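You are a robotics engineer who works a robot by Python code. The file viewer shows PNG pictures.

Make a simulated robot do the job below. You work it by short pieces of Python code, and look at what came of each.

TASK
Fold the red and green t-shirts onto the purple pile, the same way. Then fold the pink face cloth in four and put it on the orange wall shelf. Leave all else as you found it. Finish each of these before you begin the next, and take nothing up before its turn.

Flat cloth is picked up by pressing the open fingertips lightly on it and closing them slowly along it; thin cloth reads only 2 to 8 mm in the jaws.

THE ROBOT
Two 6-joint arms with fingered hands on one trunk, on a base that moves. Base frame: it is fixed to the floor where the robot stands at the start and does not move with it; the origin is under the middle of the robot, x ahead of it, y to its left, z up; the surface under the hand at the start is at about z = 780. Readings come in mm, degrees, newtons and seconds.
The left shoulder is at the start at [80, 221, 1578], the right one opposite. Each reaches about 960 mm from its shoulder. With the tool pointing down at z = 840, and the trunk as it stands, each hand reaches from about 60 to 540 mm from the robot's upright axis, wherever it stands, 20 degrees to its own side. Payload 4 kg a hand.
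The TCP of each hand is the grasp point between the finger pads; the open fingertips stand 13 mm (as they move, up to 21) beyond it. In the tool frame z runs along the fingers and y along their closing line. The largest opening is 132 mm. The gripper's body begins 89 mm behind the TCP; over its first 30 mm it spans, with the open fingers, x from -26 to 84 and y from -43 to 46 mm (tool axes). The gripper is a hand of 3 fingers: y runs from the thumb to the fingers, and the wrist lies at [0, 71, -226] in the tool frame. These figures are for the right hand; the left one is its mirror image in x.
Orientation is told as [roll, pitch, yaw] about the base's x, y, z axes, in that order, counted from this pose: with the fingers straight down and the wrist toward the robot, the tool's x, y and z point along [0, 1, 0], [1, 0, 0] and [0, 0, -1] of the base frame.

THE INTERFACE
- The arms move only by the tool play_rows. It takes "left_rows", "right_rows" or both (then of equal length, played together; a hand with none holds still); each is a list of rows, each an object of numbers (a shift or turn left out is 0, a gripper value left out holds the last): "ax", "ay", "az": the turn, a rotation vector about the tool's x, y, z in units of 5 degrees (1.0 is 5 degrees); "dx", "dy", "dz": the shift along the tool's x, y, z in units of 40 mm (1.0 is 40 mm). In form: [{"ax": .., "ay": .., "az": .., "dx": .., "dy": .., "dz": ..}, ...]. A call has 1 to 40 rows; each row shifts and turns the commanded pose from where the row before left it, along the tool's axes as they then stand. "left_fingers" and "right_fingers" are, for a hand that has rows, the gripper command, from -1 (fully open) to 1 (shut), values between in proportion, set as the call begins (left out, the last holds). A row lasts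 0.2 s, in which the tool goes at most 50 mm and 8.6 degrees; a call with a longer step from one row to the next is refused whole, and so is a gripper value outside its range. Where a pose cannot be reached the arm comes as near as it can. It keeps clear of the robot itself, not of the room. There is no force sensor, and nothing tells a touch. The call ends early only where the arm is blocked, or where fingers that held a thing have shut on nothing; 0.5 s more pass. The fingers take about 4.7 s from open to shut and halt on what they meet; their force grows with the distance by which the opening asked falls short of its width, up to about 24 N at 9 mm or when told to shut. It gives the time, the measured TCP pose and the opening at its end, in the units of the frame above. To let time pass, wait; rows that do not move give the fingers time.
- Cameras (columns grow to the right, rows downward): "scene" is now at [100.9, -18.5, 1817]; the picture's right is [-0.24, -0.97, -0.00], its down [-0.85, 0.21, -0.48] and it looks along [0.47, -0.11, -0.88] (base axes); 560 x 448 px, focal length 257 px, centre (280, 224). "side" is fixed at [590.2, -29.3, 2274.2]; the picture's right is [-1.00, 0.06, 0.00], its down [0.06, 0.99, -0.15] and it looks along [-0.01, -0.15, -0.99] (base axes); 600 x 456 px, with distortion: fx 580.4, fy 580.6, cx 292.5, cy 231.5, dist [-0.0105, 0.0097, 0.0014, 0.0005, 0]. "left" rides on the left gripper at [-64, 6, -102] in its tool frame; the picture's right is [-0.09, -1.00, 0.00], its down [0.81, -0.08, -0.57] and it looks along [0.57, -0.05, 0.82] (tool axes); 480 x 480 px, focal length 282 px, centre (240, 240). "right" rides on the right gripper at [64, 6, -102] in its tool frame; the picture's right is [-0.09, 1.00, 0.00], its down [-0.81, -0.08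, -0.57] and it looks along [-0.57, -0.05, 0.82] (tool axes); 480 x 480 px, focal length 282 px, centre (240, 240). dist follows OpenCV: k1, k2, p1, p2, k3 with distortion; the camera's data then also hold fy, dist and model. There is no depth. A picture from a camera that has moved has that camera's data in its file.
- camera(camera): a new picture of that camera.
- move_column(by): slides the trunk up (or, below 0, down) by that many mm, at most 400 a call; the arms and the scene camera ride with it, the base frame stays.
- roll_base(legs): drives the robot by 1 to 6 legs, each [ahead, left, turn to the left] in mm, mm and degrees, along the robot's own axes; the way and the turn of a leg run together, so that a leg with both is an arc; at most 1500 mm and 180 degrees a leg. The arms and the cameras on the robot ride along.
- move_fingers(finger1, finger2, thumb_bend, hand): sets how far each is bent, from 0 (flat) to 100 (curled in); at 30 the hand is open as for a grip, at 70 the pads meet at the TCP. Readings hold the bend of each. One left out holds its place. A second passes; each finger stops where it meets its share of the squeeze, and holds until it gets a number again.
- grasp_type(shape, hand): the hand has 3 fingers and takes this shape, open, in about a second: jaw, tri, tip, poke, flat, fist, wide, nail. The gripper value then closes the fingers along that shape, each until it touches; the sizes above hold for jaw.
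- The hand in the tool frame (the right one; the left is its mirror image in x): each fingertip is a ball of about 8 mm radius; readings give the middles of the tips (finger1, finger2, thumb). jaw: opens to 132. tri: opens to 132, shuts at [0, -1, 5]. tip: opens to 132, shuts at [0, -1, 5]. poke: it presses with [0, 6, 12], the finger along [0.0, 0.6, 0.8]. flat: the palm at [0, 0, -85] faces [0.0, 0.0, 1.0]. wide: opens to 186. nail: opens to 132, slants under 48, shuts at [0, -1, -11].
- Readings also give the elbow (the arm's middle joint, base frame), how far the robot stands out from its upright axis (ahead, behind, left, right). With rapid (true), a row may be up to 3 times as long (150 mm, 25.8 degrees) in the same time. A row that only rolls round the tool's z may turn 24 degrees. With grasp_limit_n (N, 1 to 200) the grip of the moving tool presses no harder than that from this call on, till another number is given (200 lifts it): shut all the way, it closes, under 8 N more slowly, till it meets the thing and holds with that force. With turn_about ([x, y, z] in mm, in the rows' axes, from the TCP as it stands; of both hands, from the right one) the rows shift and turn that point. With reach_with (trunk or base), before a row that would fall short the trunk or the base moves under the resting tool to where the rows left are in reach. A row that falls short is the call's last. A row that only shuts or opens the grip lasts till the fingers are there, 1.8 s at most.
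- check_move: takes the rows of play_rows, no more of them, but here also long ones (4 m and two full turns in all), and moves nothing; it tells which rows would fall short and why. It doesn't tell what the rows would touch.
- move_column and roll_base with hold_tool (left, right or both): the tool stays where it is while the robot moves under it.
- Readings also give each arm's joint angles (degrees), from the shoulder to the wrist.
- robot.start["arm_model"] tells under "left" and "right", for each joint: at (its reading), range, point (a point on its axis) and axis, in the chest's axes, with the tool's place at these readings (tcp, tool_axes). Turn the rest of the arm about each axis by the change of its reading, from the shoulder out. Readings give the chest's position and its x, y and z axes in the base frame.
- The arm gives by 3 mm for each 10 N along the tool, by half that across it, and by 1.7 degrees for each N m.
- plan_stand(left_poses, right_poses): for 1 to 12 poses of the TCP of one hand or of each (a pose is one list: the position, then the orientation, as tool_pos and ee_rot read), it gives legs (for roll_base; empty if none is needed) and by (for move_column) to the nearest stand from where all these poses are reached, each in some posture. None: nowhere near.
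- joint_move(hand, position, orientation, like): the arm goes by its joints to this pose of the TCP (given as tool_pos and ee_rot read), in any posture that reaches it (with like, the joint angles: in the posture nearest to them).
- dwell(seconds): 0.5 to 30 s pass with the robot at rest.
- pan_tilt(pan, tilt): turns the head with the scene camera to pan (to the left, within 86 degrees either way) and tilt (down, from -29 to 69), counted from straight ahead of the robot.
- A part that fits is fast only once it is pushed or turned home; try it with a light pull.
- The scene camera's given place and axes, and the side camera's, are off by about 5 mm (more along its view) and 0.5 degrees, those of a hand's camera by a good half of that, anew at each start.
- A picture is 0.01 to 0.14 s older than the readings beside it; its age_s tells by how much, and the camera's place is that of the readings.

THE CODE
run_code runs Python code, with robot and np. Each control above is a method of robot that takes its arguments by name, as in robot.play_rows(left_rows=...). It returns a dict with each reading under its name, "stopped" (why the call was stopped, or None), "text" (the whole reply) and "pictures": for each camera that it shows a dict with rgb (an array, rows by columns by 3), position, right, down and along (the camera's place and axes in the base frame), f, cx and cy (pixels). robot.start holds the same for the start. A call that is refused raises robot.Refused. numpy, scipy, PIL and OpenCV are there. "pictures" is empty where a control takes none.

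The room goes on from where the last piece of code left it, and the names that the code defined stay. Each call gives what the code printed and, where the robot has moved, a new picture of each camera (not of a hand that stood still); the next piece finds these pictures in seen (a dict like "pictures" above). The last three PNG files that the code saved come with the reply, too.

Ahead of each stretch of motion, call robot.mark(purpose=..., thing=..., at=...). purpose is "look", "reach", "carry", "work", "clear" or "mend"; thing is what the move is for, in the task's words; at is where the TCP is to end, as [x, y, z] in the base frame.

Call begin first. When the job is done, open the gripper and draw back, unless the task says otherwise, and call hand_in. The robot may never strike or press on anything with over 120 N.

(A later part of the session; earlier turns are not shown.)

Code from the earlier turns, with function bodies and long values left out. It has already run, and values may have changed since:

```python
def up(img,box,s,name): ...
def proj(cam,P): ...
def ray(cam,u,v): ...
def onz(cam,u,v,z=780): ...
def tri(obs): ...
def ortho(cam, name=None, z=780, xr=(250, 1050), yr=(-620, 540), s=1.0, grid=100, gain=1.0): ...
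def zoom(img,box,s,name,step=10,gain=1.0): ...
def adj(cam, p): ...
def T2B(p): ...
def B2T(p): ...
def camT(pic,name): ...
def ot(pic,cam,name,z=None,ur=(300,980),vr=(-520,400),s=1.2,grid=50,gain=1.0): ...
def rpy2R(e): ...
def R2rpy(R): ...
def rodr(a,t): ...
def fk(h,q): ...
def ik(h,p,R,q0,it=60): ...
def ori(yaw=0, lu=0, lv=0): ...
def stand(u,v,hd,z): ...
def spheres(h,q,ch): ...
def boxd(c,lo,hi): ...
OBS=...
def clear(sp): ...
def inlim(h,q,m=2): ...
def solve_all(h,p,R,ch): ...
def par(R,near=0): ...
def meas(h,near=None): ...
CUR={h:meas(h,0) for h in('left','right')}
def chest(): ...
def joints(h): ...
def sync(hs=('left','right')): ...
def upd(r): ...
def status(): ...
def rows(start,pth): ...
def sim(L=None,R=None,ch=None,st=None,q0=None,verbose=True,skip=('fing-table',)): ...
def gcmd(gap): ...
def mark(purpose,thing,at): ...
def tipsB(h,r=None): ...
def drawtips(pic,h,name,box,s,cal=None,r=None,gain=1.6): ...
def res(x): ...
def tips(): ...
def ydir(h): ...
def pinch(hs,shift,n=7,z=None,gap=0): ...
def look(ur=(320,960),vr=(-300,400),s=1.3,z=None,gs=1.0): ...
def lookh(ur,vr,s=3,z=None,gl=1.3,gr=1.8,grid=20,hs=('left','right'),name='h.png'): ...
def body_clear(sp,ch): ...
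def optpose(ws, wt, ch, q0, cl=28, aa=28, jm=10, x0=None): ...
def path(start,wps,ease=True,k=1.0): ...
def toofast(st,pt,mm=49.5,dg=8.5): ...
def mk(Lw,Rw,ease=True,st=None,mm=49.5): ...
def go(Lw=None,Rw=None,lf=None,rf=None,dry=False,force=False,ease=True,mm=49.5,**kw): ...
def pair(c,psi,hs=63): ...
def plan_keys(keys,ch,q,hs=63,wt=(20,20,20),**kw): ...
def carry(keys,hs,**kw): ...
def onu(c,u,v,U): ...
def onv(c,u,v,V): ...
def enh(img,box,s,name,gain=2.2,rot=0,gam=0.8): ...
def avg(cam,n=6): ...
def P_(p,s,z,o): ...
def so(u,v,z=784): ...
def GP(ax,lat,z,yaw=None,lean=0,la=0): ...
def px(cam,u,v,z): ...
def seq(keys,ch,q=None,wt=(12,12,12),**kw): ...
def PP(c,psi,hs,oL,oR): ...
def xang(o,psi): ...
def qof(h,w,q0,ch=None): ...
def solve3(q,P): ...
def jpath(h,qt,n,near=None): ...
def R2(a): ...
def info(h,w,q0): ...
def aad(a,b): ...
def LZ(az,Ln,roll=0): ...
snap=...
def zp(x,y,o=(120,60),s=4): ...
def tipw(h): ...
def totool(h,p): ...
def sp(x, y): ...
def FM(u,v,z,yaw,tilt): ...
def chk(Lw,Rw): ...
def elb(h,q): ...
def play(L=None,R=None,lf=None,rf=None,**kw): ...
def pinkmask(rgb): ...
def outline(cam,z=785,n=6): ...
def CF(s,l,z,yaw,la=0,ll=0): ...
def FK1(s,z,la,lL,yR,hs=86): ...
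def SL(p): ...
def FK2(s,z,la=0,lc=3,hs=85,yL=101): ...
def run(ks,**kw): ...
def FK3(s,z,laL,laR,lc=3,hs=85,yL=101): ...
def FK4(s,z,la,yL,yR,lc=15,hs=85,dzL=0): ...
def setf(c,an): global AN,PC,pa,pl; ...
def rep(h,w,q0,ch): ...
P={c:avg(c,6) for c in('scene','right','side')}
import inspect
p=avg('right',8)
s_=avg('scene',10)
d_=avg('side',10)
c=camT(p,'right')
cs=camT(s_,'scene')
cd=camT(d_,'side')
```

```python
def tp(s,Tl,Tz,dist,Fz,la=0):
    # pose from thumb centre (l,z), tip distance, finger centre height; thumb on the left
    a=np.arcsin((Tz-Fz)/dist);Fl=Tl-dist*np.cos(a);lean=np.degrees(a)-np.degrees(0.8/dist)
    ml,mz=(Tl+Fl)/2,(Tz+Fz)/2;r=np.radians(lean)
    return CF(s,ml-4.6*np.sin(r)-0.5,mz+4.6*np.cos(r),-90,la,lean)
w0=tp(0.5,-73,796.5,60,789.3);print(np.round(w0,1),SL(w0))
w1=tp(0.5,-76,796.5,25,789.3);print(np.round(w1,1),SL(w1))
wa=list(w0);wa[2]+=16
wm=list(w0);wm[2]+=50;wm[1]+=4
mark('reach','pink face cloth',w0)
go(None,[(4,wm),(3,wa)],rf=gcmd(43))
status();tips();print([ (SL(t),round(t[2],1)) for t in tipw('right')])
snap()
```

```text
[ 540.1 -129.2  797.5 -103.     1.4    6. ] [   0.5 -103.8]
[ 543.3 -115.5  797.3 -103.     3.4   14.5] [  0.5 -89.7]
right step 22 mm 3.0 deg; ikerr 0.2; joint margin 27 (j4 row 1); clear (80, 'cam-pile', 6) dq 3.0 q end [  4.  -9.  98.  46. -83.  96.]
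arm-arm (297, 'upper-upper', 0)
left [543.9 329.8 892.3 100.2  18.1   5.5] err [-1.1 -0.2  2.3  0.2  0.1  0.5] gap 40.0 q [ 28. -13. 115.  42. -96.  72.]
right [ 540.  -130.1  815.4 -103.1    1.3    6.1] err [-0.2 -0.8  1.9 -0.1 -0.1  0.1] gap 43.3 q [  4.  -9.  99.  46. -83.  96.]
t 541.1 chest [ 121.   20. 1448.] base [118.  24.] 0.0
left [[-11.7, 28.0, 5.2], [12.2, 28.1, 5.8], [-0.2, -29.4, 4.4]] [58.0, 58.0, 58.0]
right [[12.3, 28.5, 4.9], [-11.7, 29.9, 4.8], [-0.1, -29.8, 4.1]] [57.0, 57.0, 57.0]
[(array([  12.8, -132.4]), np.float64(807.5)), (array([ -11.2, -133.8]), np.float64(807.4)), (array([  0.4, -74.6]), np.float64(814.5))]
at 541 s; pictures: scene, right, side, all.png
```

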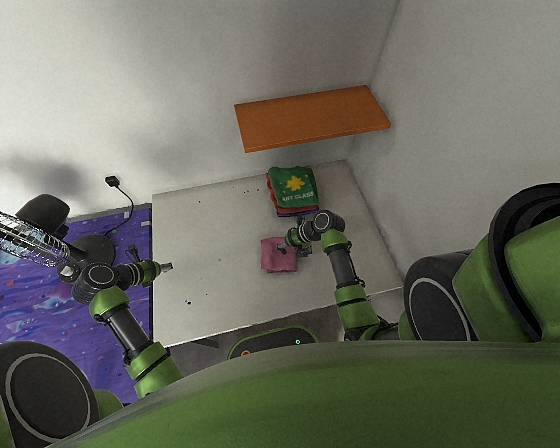

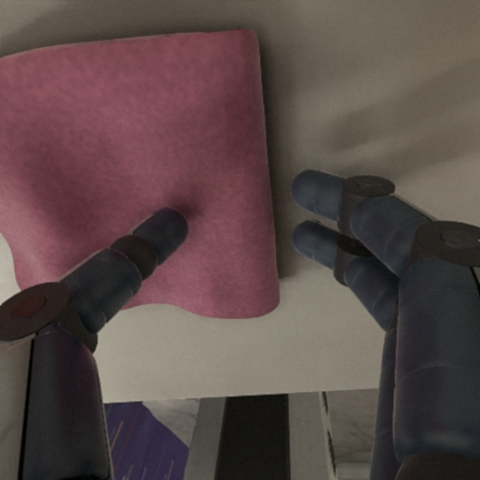

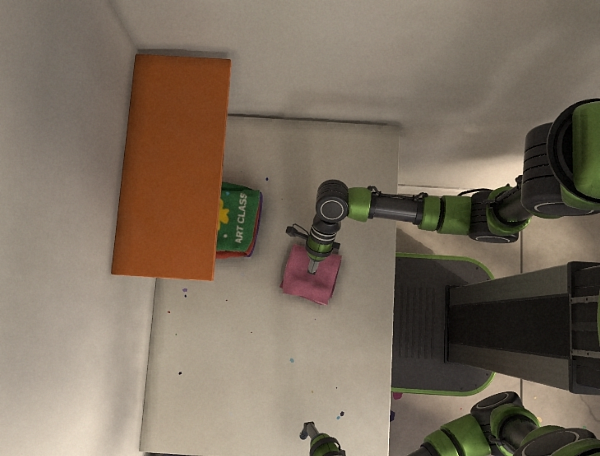

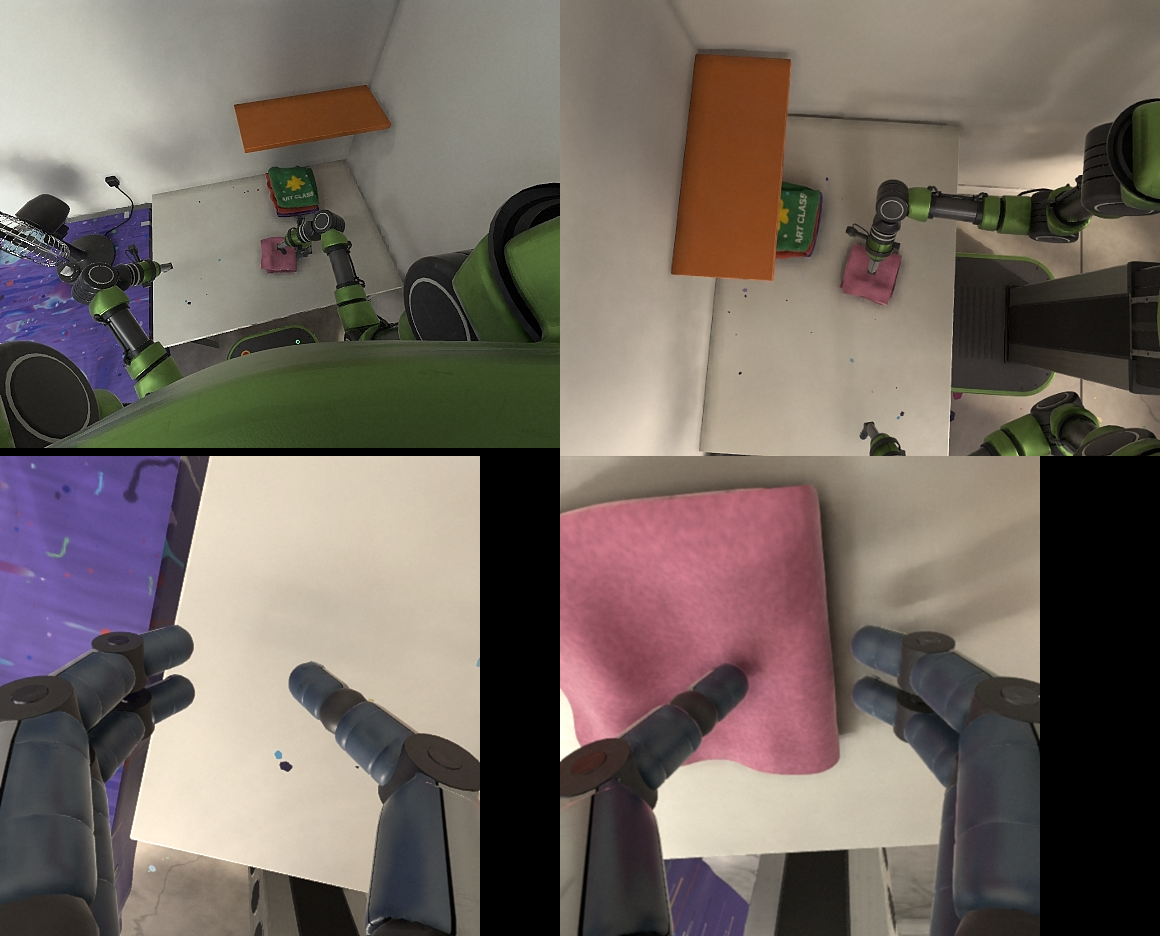

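```python
w0b=list(w0);w0b[2]-=1.5
go(None,[(4,w0b)])
status();tips();print([ (SL(t),round(t[2],1)) for t in tipw('right')])
p=avg('right',6);enh(p['rgb'],(0,0,480,400),2,'r.png',1.8)
```

```text
right step 6 mm 0.0 deg; ikerr 0.1; joint margin 32 (j4 row 0); clear (74, 'palm-table', 3) dq 1.0 q end [  4.  -8.  95.  46. -81.  94.]
arm-arm (297, 'upper-upper', 0)
left [543.7 329.9 892.3 100.2  18.1   5.5] err [-1.3 -0.1  2.3  0.2  0.1  0.5] gap 40.0 q [ 28. -13. 115.  42. -96.  72.]
right [ 539.9 -129.7  799.7 -103.1    1.4    6.3] err [-0.2 -0.4  3.7 -0.1 -0.   0.3] gap 43.7 q [  4.  -9.  96.  46. -81.  94.]
t 542.1 chest [ 121.   20. 1449.] base [118.  24.] 0.0
left [[-11.7, 28.0, 5.2], [12.2, 28.1, 5.8], [-0.2, -29.4, 4.4]] [58.0, 58.0, 58.0]
right [[12.3, 28.5, 4.9], [-11.7, 29.9, 4.8], [-0.1, -29.8, 4.1]] [57.0, 57.0, 57.0]
[(array([  12.7, -132.1]), np.float64(791.8)), (array([ -11.3, -133.5]), np.float64(791.7)), (array([  0.3, -74.2]), np.float64(798.8))]
at 542 s; pictures: scene, right, side, r.png
```

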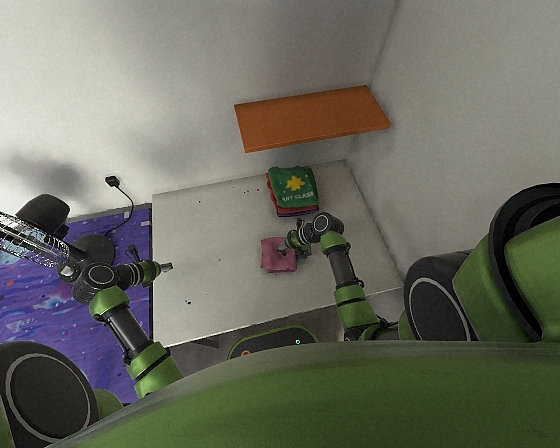

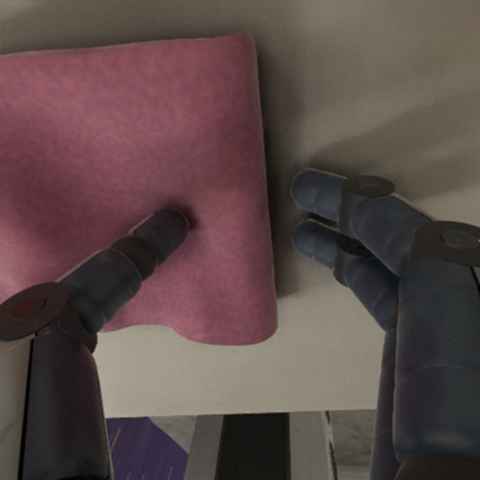

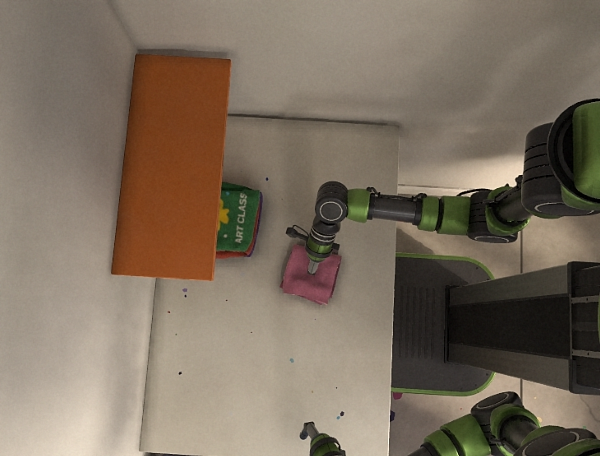

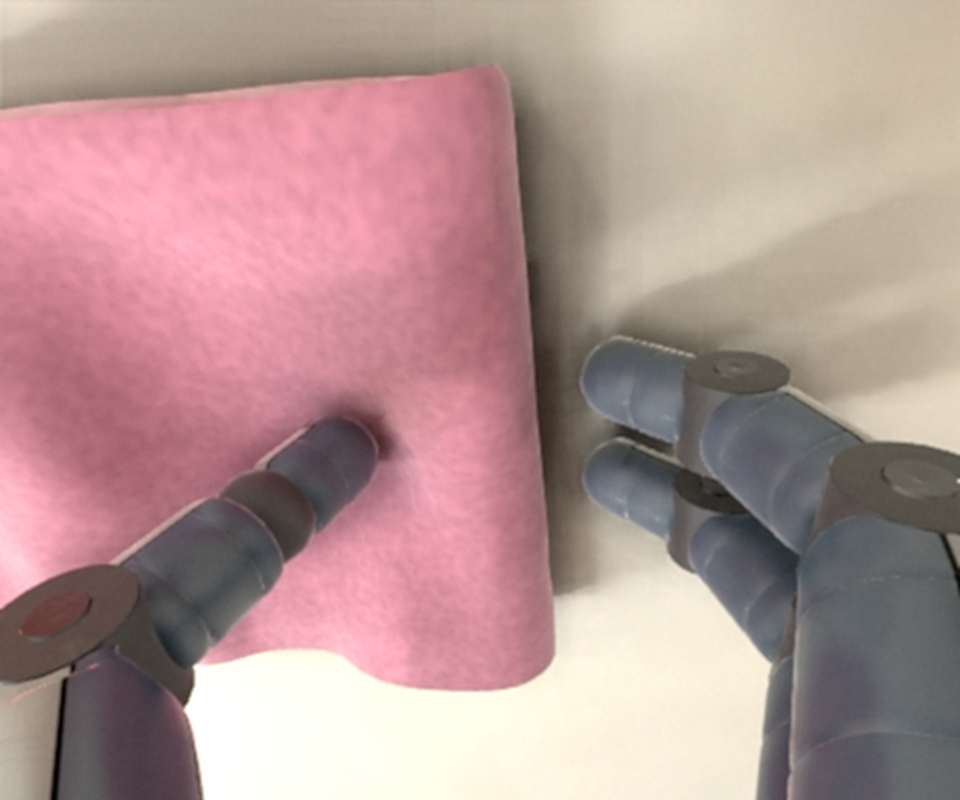

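```python
w1b=np.array(tp(0.5,-76,796.0,25,789.0));w1b[2]-=1.5
a=np.array(CUR['right'])
mark('reach','pink face cloth',w1b)
go(None,[(1,list(a+(w1b-a)*.25)),(5,list(w1b)),(3,list(w1b))],rf=1.0,ease=False)
status();tips();print([ (SL(t),round(t[2],1)) for t in tipw('right')])
p=avg('right',6);enh(p['rgb'],(0,0,480,400),2,'r.png',1.8)
look((420,720),(-230,70),2.0,792)
```

```text
right step 4 mm 2.1 deg; ikerr 0.2; joint margin 34 (j4 row 5); clear (71, 'palm-table', 5) dq 2.0 q end [  7.  -8.  92.  55. -81.  88.]
arm-arm (297, 'upper-upper', 0)
left [543.8 329.8 892.3 100.2  18.1   5.5] err [-1.2 -0.2  2.3  0.2  0.1  0.5] gap 40.0 q [ 28. -13. 115.  42. -96.  72.]
right [ 543.4 -116.6  798.7 -102.9    3.4   14.2] err [ 0.  -1.1  3.2  0.1  0.1  0.2] gap 8.1 q [  7.  -9.  93.  55. -82.  89.]
t 544.5 chest [ 121.   20. 1448.] base [118.  24.] 0.0
left [[-11.7, 28.0, 5.2], [12.2, 28.1, 5.8], [-0.2, -29.4, 4.4]] [58.0, 58.0, 58.0]
right [[11.8, 5.1, 7.2], [-12.3, 6.4, 5.5], [-0.3, -23.1, 5.4]] [71.0, 70.0, 62.0]
[(array([ 12.6, -93.8]), np.float64(790.5)), (array([-11.5, -95.5]), np.float64(791.8)), (array([  0.5, -67. ]), np.float64(799.2))]
at 545 s; pictures: scene, right, side, r.png, o.png
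```

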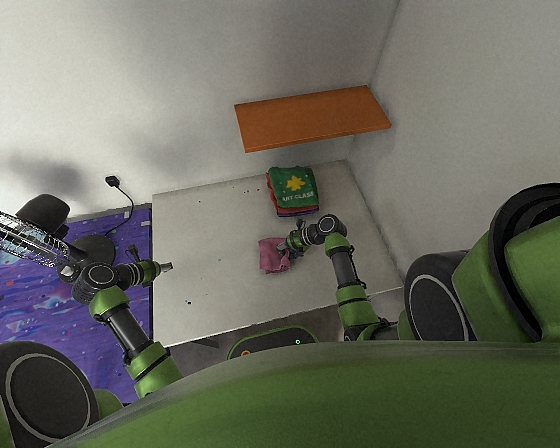

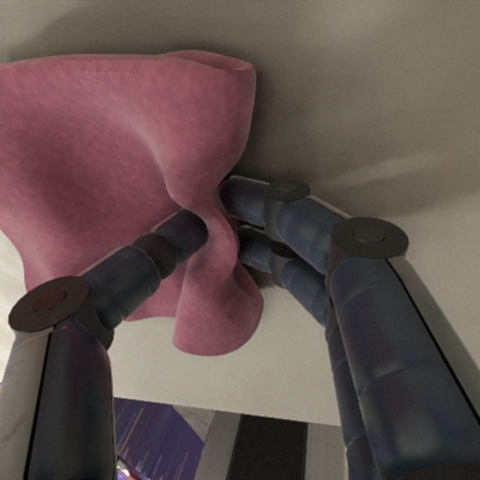

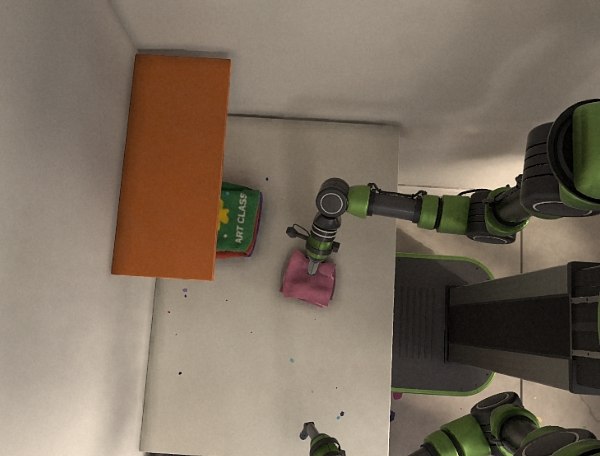

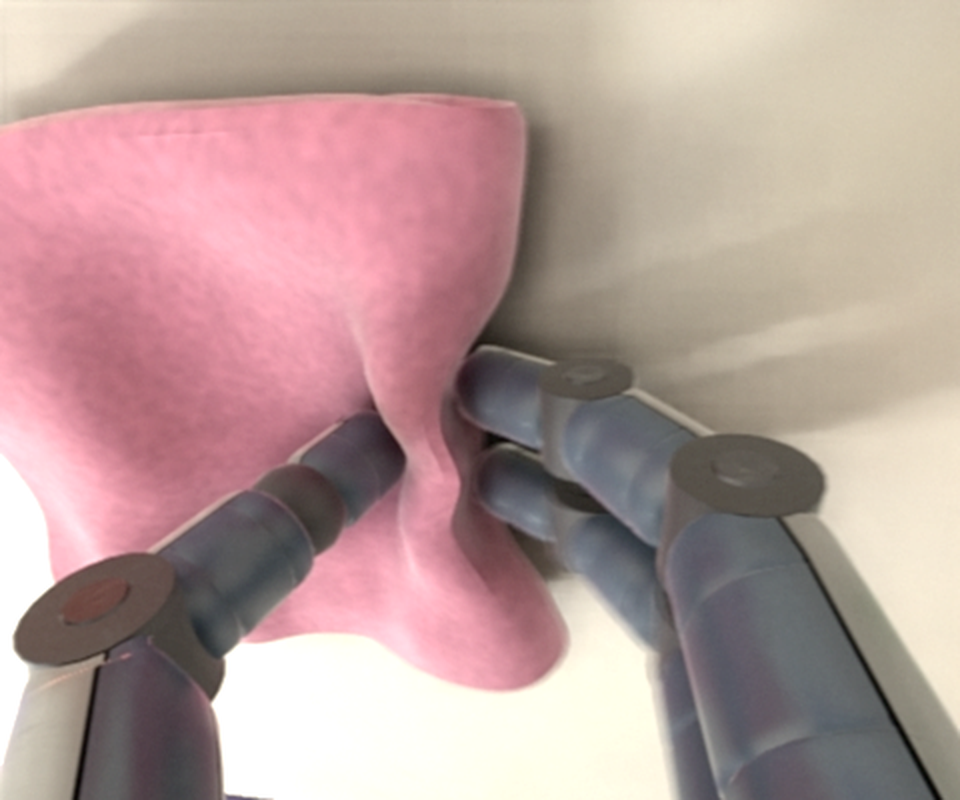

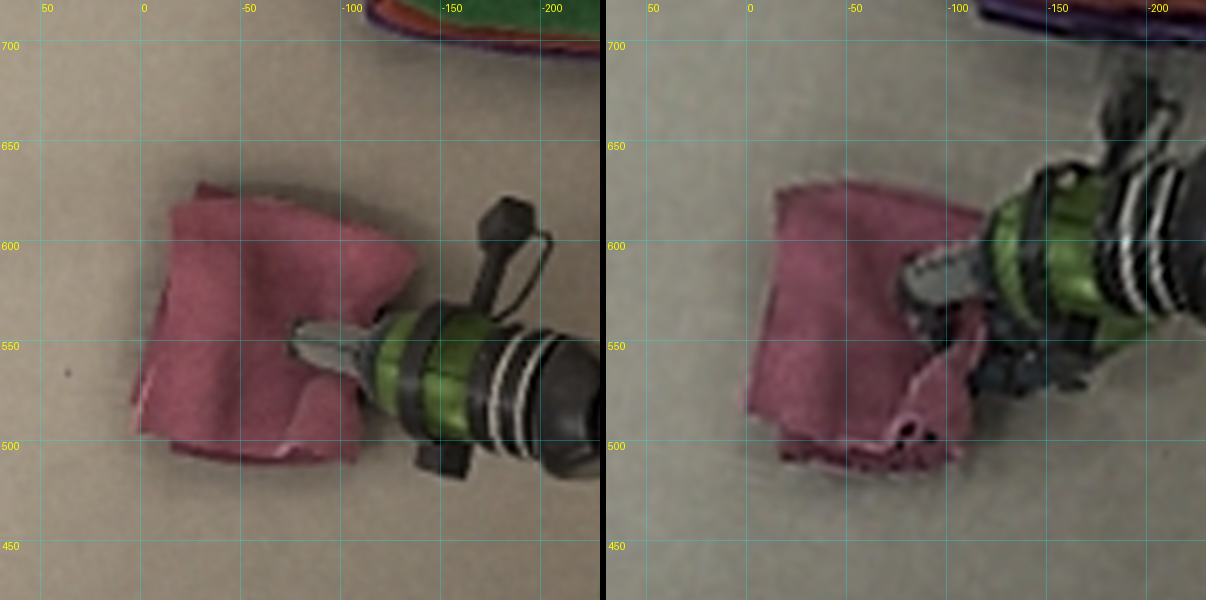

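```python
mark('carry','pink face cloth',[845,-180,1185])
go(None,[(6,CF(0.5,-82,860,-90,0,15))])
status();tips()
p=avg('right',6);enh(p['rgb'],(0,0,480,400),2,'r.png',1.8)
s_=avg('scene',10);enh(s_['rgb'],(245,215,315,285),10,'s.png',1.6)
look((420,720),(-230,70),2.0,792)
```

```text
right step 16 mm 0.1 deg; ikerr 0.0; joint margin 29 (j4 row 5); clear (75, 'cam-pile', 0) dq 3.0 q end [  6.  -9. 103.  55. -86.  98.]
arm-arm (296, 'upper-upper', 1)
left [543.9 329.8 892.3 100.2  18.1   5.5] err [-1.1 -0.2  2.3  0.2  0.1  0.5] gap 40.0 q [ 28. -13. 115.  42. -96.  72.]
right [ 544.3 -108.6  861.7 -103.     3.3   14.4] err [-0.8 -0.6  1.7  0.  -0.  -0.2] gap 8.9 q [  6. -10. 104.  54. -87.  98.]
t 546.8 chest [ 121.   20. 1448.] base [118.  24.] 0.0
left [[-11.7, 28.0, 5.2], [12.2, 28.1, 5.8], [-0.2, -29.4, 4.4]] [58.0, 58.0, 58.0]
right [[12.5, 0.6, 5.4], [-11.3, 2.1, 3.7], [-0.4, -20.4, 3.1]] [73.0, 73.0, 62.0]
at 547 s; pictures: scene, right, side, r.png, s.png, o.png
```

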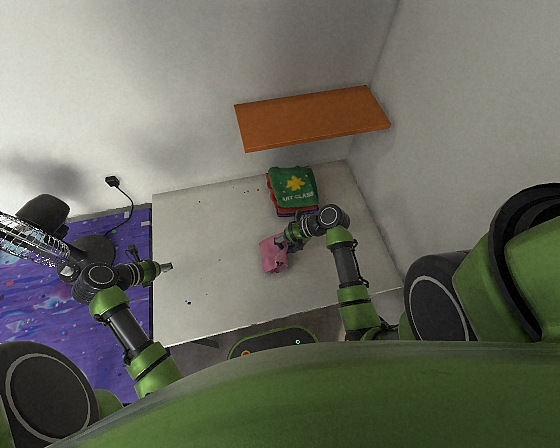

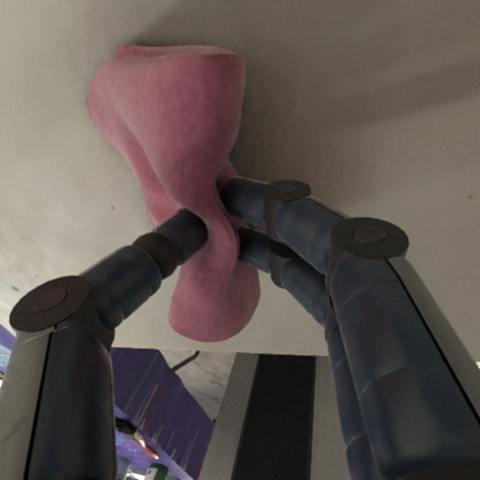

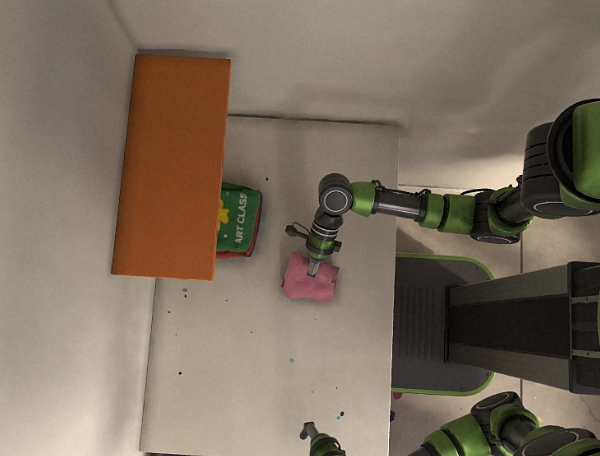

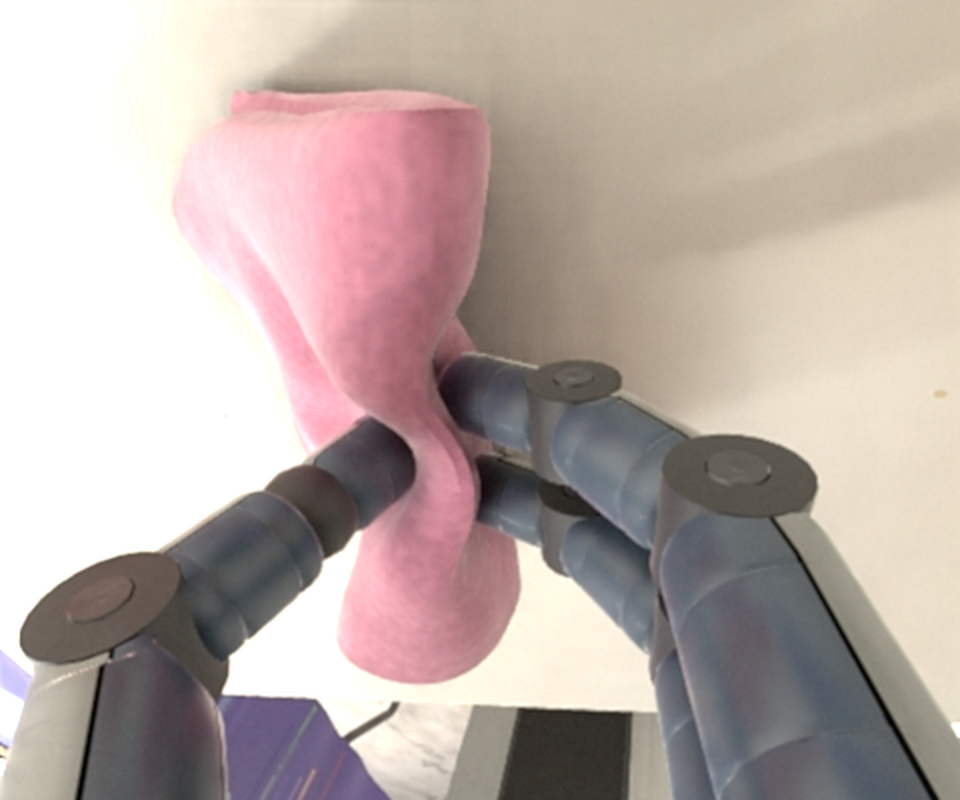

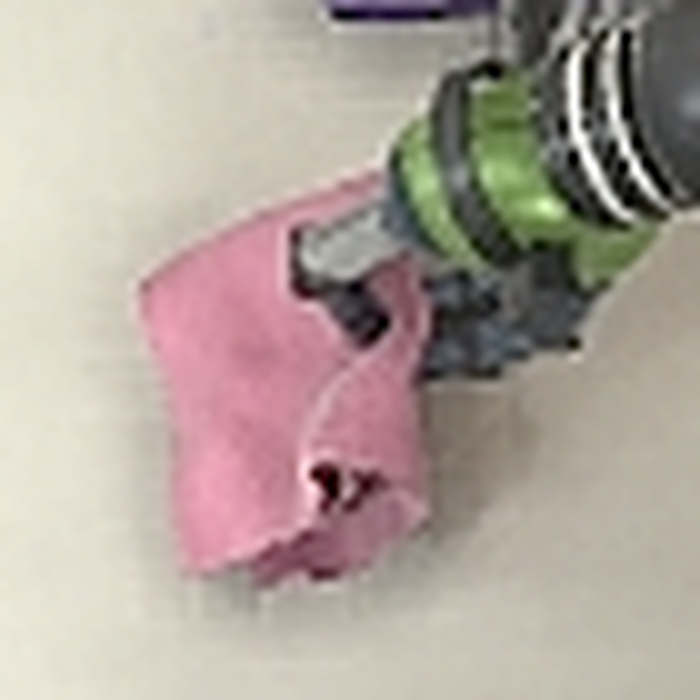

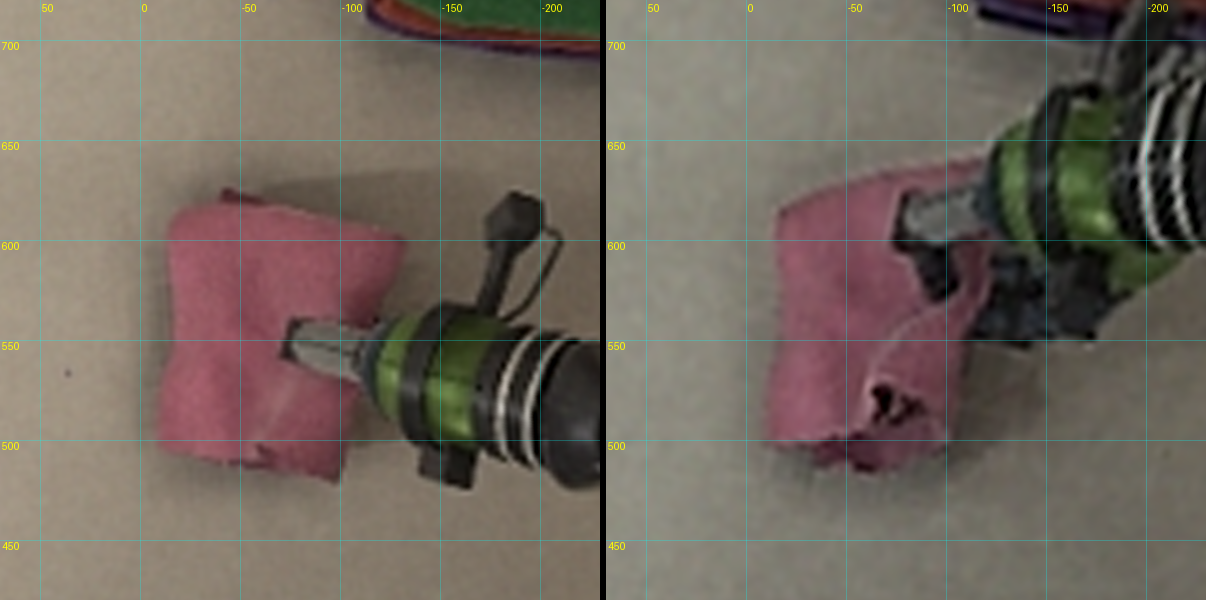

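```python
ch=chest();ch2=(ch[0]+np.array([0,0,130.]),ch[1])
st={h:CUR[h]+np.array([0,0,130,0,0,0.]) for h in CUR}
for lu in (8,12):
  for yaw in (-90,-96):
    Wc=[(5,[600,-70,1150,-100,5,15]),(4,[720,0,1235,-95,lu,15]),(4,[845,25,1230,yaw,lu,15])]
    Wl=[(4,[845,-40,1220,yaw,lu,18]),(5,[845,-130,1200,yaw,lu,25]),(5,[845,-200,1184,yaw,lu,30])]
    L,R=mk(None,Wc+Wl,True,st=st)
    print(lu,yaw,len(R));sim(L,R,ch=ch2,st=st)
```

```text
8 -90 27
right step 46 mm 1.7 deg; ikerr 0.2; joint margin 13 (j4 row 26); clear (31, 'cam-back', 22) dq 11.0 q end [  16.   47.   48.   71. -102.   83.]
arm-arm (296, 'upper-upper', 0)
8 -96 27
right step 46 mm 2.1 deg; ikerr 0.2; joint margin 16 (j4 row 6); clear (32, 'cam-back', 19) dq 10.0 q end [ 16.  45.  51.  72. -99.  89.]
arm-arm (296, 'upper-upper', 0)
12 -90 27
right step 46 mm 2.8 deg; ikerr 0.2; joint margin 14 (j4 row 26); clear (39, 'cam-back', 23) dq 11.0 q end [  16.   44.   53.   72. -101.   82.]
arm-arm (296, 'upper-upper', 0)
12 -96 27
right step 46 mm 3.1 deg; ikerr 0.2; joint margin 17 (j4 row 5); clear (40, 'cam-back', 20) dq 10.0 q end [ 16.  42.  56.  72. -97.  87.]
arm-arm (296, 'upper-upper', 0)
at 547 s; pictures: none, as the robot has not moved
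```

```python
mark('carry','pink face cloth',[845,-200,1184])
upd(robot.move_column(by=130));sync();status()
snap()
s_=avg('scene',10);enh(s_['rgb'],(235,205,325,295),8,'s.png',1.6)
```

```text
left [ 544.2  330.4 1021.   100.2   18.     5.5] err [0. 0. 0. 0. 0. 0.] gap 40.0 q [ 28. -13. 115.  42. -96.  72.]
right [ 545.3 -108.7  990.7 -103.     3.2   14.4] err [0. 0. 0. 0. 0. 0.] gap 8.9 q [  6. -10. 104.  54. -86.  98.]
t 548.9 chest [ 121.   20. 1579.] base [118.  24.] 0.0
at 550 s; pictures: scene, right, left, side, all.png, s.png
```

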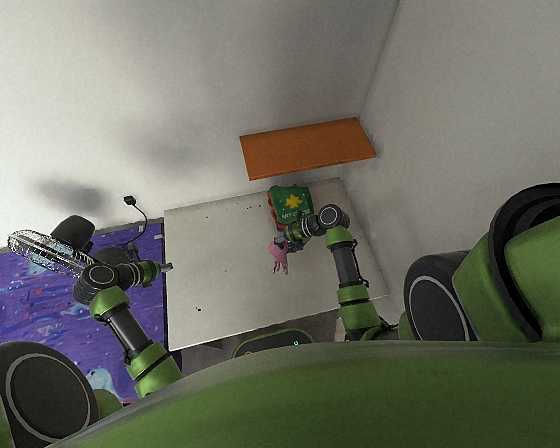

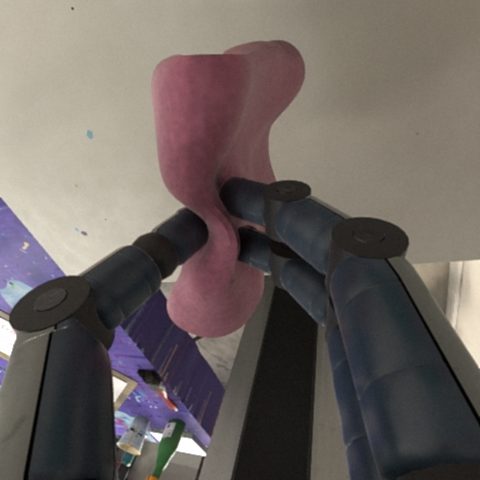

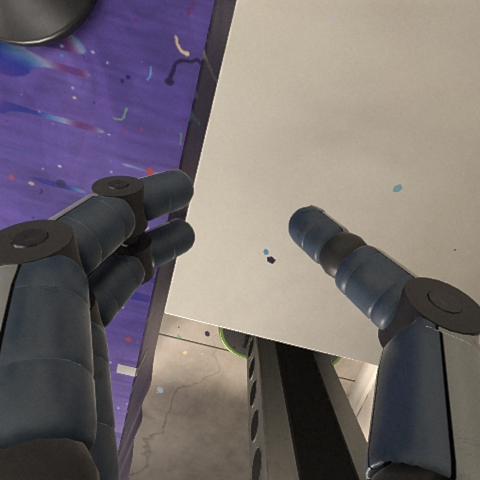

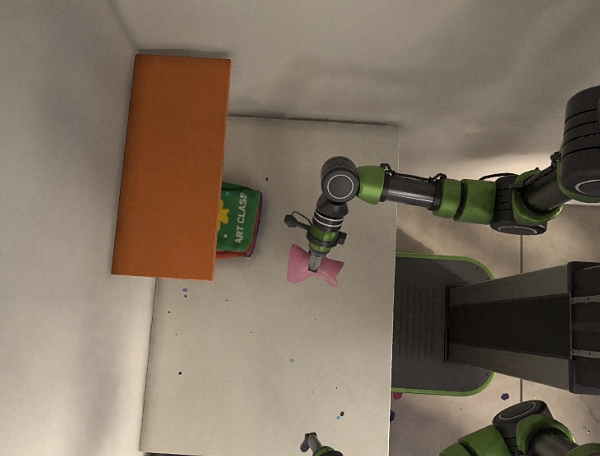

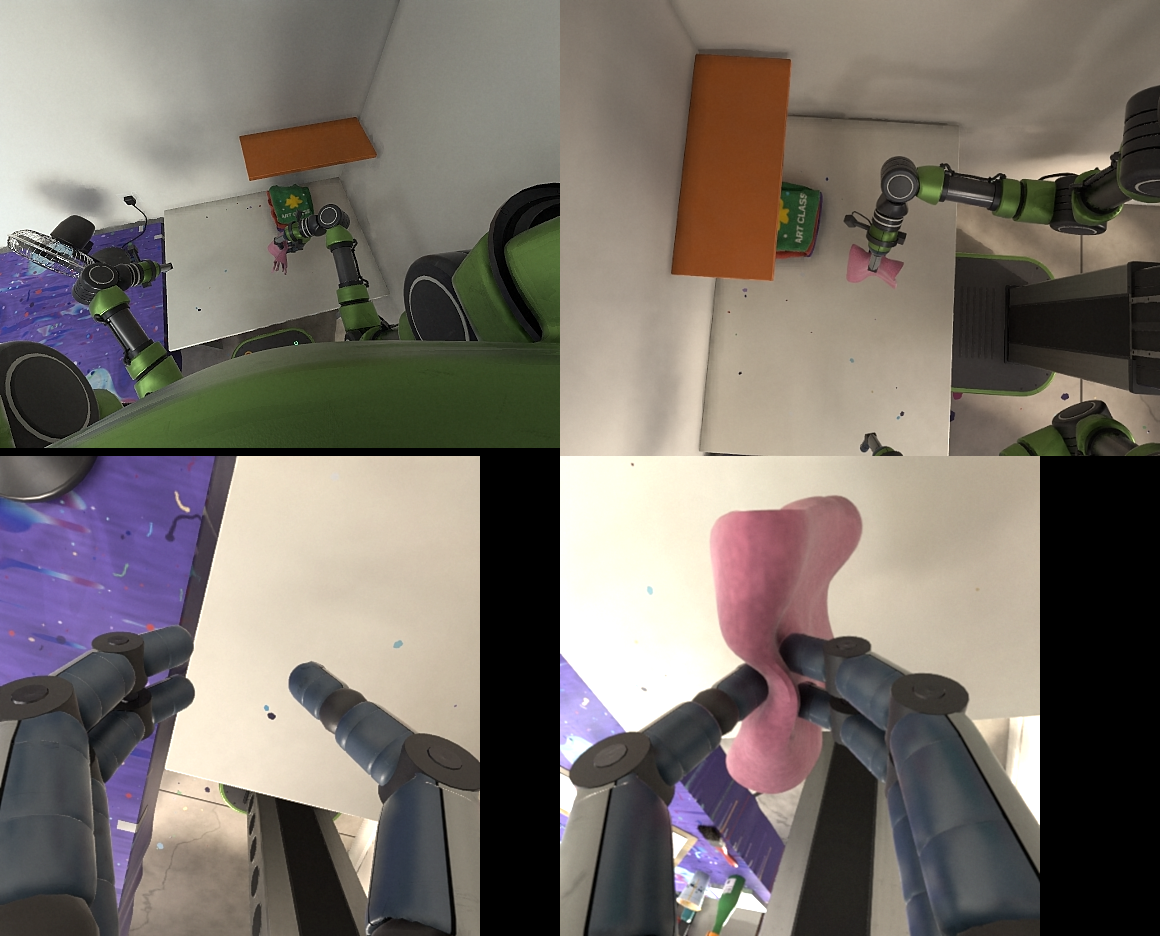

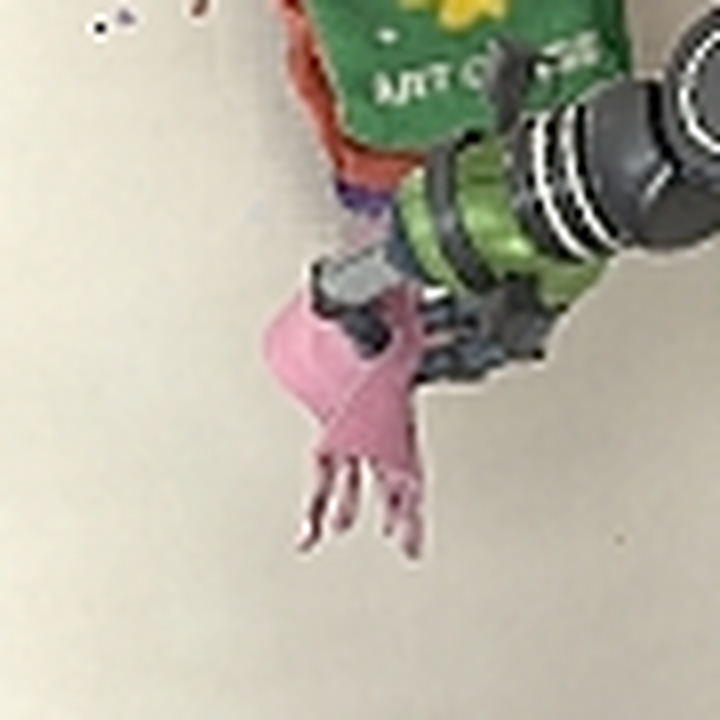

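```python
Wc=[(5,[590,-50,1115,-100,5,15]),(5,[690,25,1205,-96,9,15]),(6,[843,32,1218,-90,10,15])]
chk(None,Wc)
go(None,Wc)
status();snap()
s_=avg('scene',10);enh(s_['rgb'],(190,90,330,200),6,'s.png',1.6)
```

```text
every row is in reach
right step 38 mm 1.4 deg; ikerr 0.2; joint margin 23 (j4 row 6); clear (38, 'cam-back', 15) dq 8.0 q end [-10.  43.  67.  52. -88. 105.]
arm-arm (280, 'palm-fing', 7)
left [ 544.3  330.2 1021.8  100.3   18.1    5.4] err [ 0.1 -0.2  0.8  0.   0.1 -0.1] gap 40.0 q [ 28. -13. 115.  42. -96.  72.]
right [ 842.3   32.1 1219.9  -90.2   10.1   15.2] err [-0.7  0.1  1.9 -0.2  0.1  0.2] gap 8.5 q [-10.  42.  70.  52. -88. 106.]
t 553.9 chest [ 123.   21. 1579.] base [118.  24.] 0.0
at 554 s; pictures: scene, right, side, all.png, s.png
```

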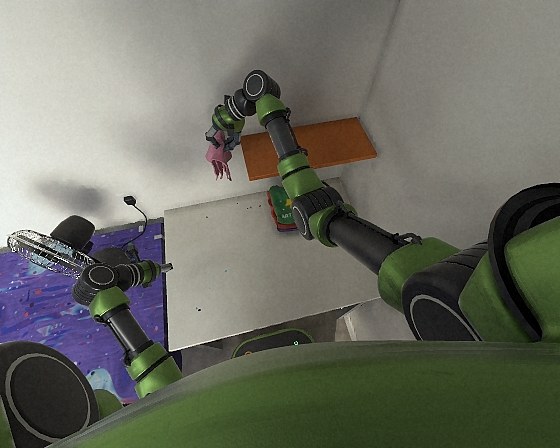

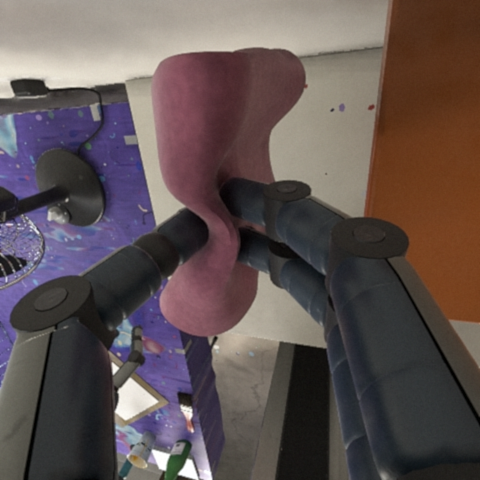

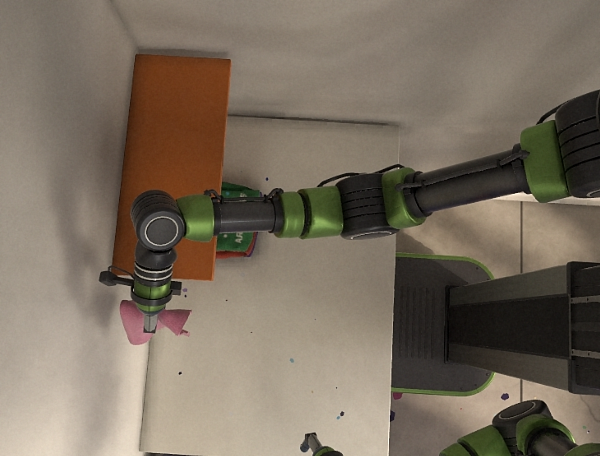

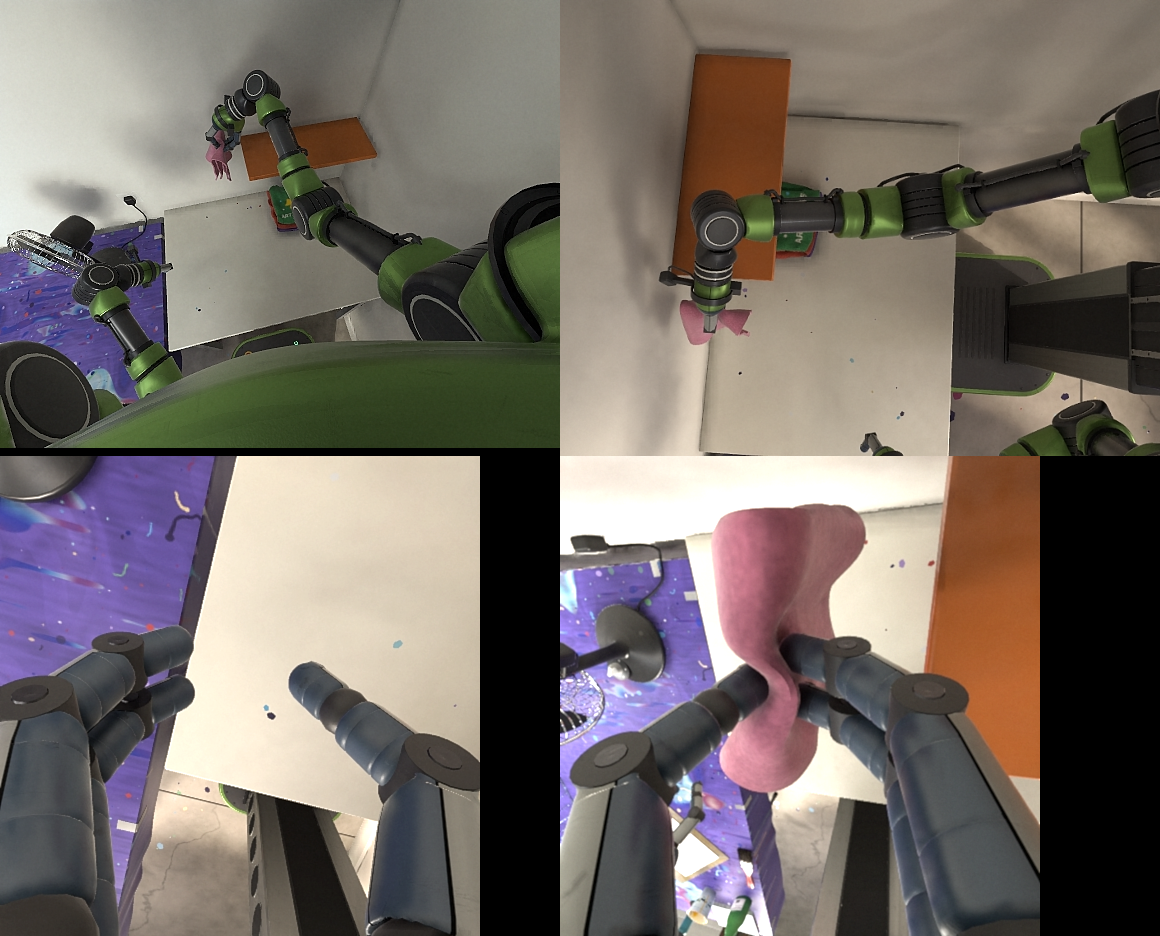

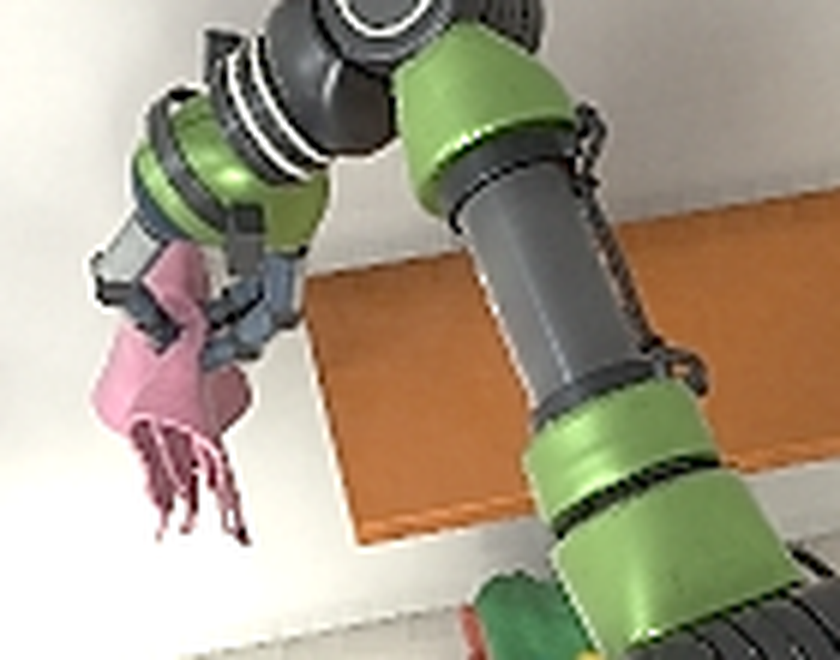

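```python
c=camT(P['right'],'right');cs=camT(s_,'scene');cd=camT(P['side'],'side')
for x,y in [(389,10),(378,110),(368,200),(455,319),(478,322)]: print(np.round(onz(c,x,y,1150),1))
print('shelf FL',tri([(cs,190+357/6-.5,90+527/6-.5),(cd,213.5,279.5)]))
print('shelf BL',tri([(cs,190+302/6-.5,90+278/6-.5),(cd,111,273.5)]))
d_=avg('side',10);enh(d_['rgb'],(100,270,220,360),7,'d.png',1.6)
print('far lower right corner',tri([(c,303,70),(cd,123,304)]))
for z in (1110,1125,1140):print(z,np.round(onz(cs,230.3,179.5,z)),np.round(onz(cs,216.3,179,z)))
```

```text
[ 921.9  -25.1 1150. ]
[ 880.3  -25.5 1150. ]
[ 831.9  -26.  1150. ]
[ 752.6  -86.4 1150. ]
[ 752.3  -98.9 1150. ]
shelf FL (array([ 747.1,  -26.2, 1158.5]), [array([-0.1,  0. ]), array([ 0. , -0.2])])
shelf BL (array([ 949.6,  -27.6, 1149.4]), [array([-0.4,  0.1]), array([ 0.1, -0.8])])
far lower right corner (array([ 904.3,   21. , 1184.1]), [array([-26. , -11.2]), array([ 3.5, -5.6])])
1110 [ 792.   36. 1110.] [ 805.   83. 1110.]
1125 [ 779.   35. 1125.] [ 793.   82. 1125.]
1140 [ 767.   35. 1140.] [ 780.   80. 1140.]
at 554 s; pictures: d.png
```

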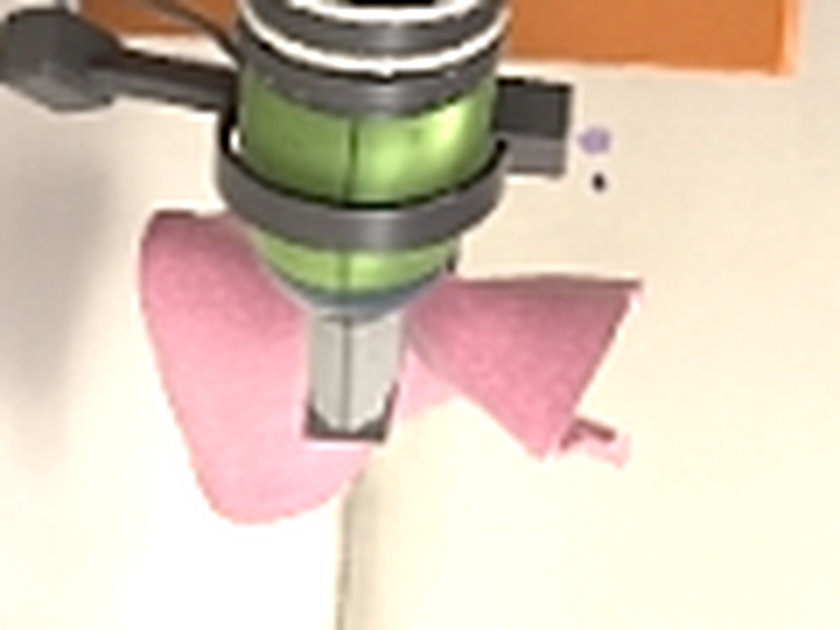

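```python
for z in (1110,1130,1150):
    print(z,np.round(onz(cd,121,304,z)),np.round(onz(cd,133,344,z)),np.round(onz(cd,189,334,z)),np.round(onz(c,300,62,z)))
print(tri([(cs,216.3,179,),(cd,189,335.5)]))
print(tri([(cs,190+250/6-.5,90+385/6-.5),(c,304,70),(cd,123,301)]))
```

```text
1110 [ 935.   31. 1110.] [ 903.  108. 1110.] [ 794.   82. 1110.] [ 910.   18. 1110.]
1130 [ 930.   31. 1130.] [ 898.  107. 1130.] [ 790.   81. 1130.] [ 908.   16. 1130.]
1150 [ 924.   32. 1150.] [ 893.  106. 1150.] [ 787.   81. 1150.] [ 906.   15. 1150.]
(array([ 790.9,   82.9, 1126.7]), [array([-0.4,  0.1]), array([-0. , -0.8])])
(array([ 917.4,   18.8, 1107.4]), [array([-1.2, -0.9]), array([ -4.3, -20.3]), array([ 7.9, -2.6])])
at 554 s; pictures: none, as the robot has not moved
```

```python
Wl=[(4,[843,-15,1203,-90,10,18]),(5,[843,-100,1195,-90,10,25]),(6,[843,-190,1186,-90,10,30])]
chk(None,Wl)
mark('carry','pink face cloth',[843,-190,1186])
go(None,Wl)
status();snap()
s_=avg('scene',10);enh(s_['rgb'],(225,100,345,195),7,'s.png',1.6)
d_=avg('side',10);enh(d_['rgb'],(100,170,240,300),6,'d.png',1.6)
```

```text
every row is in reach
right step 20 mm 1.6 deg; ikerr 0.2; joint margin 14 (j4 row 14); clear (37, 'cam-back', 10) dq 2.0 q end [  15.   44.   54.   72. -101.   84.]
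arm-arm (310, 'upper-upper', 0)
left [ 544.4  329.3 1022.   100.2   18.1    5.5] err [ 0.2 -1.1  1.  -0.   0.1  0. ] gap 40.0 q [ 28. -13. 115.  42. -96.  72.]
right [ 843.  -189.7 1186.6  -90.1   10.2   29.9] err [-0.   0.3  0.6 -0.1  0.2 -0.1] gap 8.5 q [  15.   43.   56.   72. -101.   85.]
t 558.1 chest [ 123.   20. 1579.] base [118.  24.] 0.0
at 558 s; pictures: scene, right, side, all.png, s.png, d.png
```

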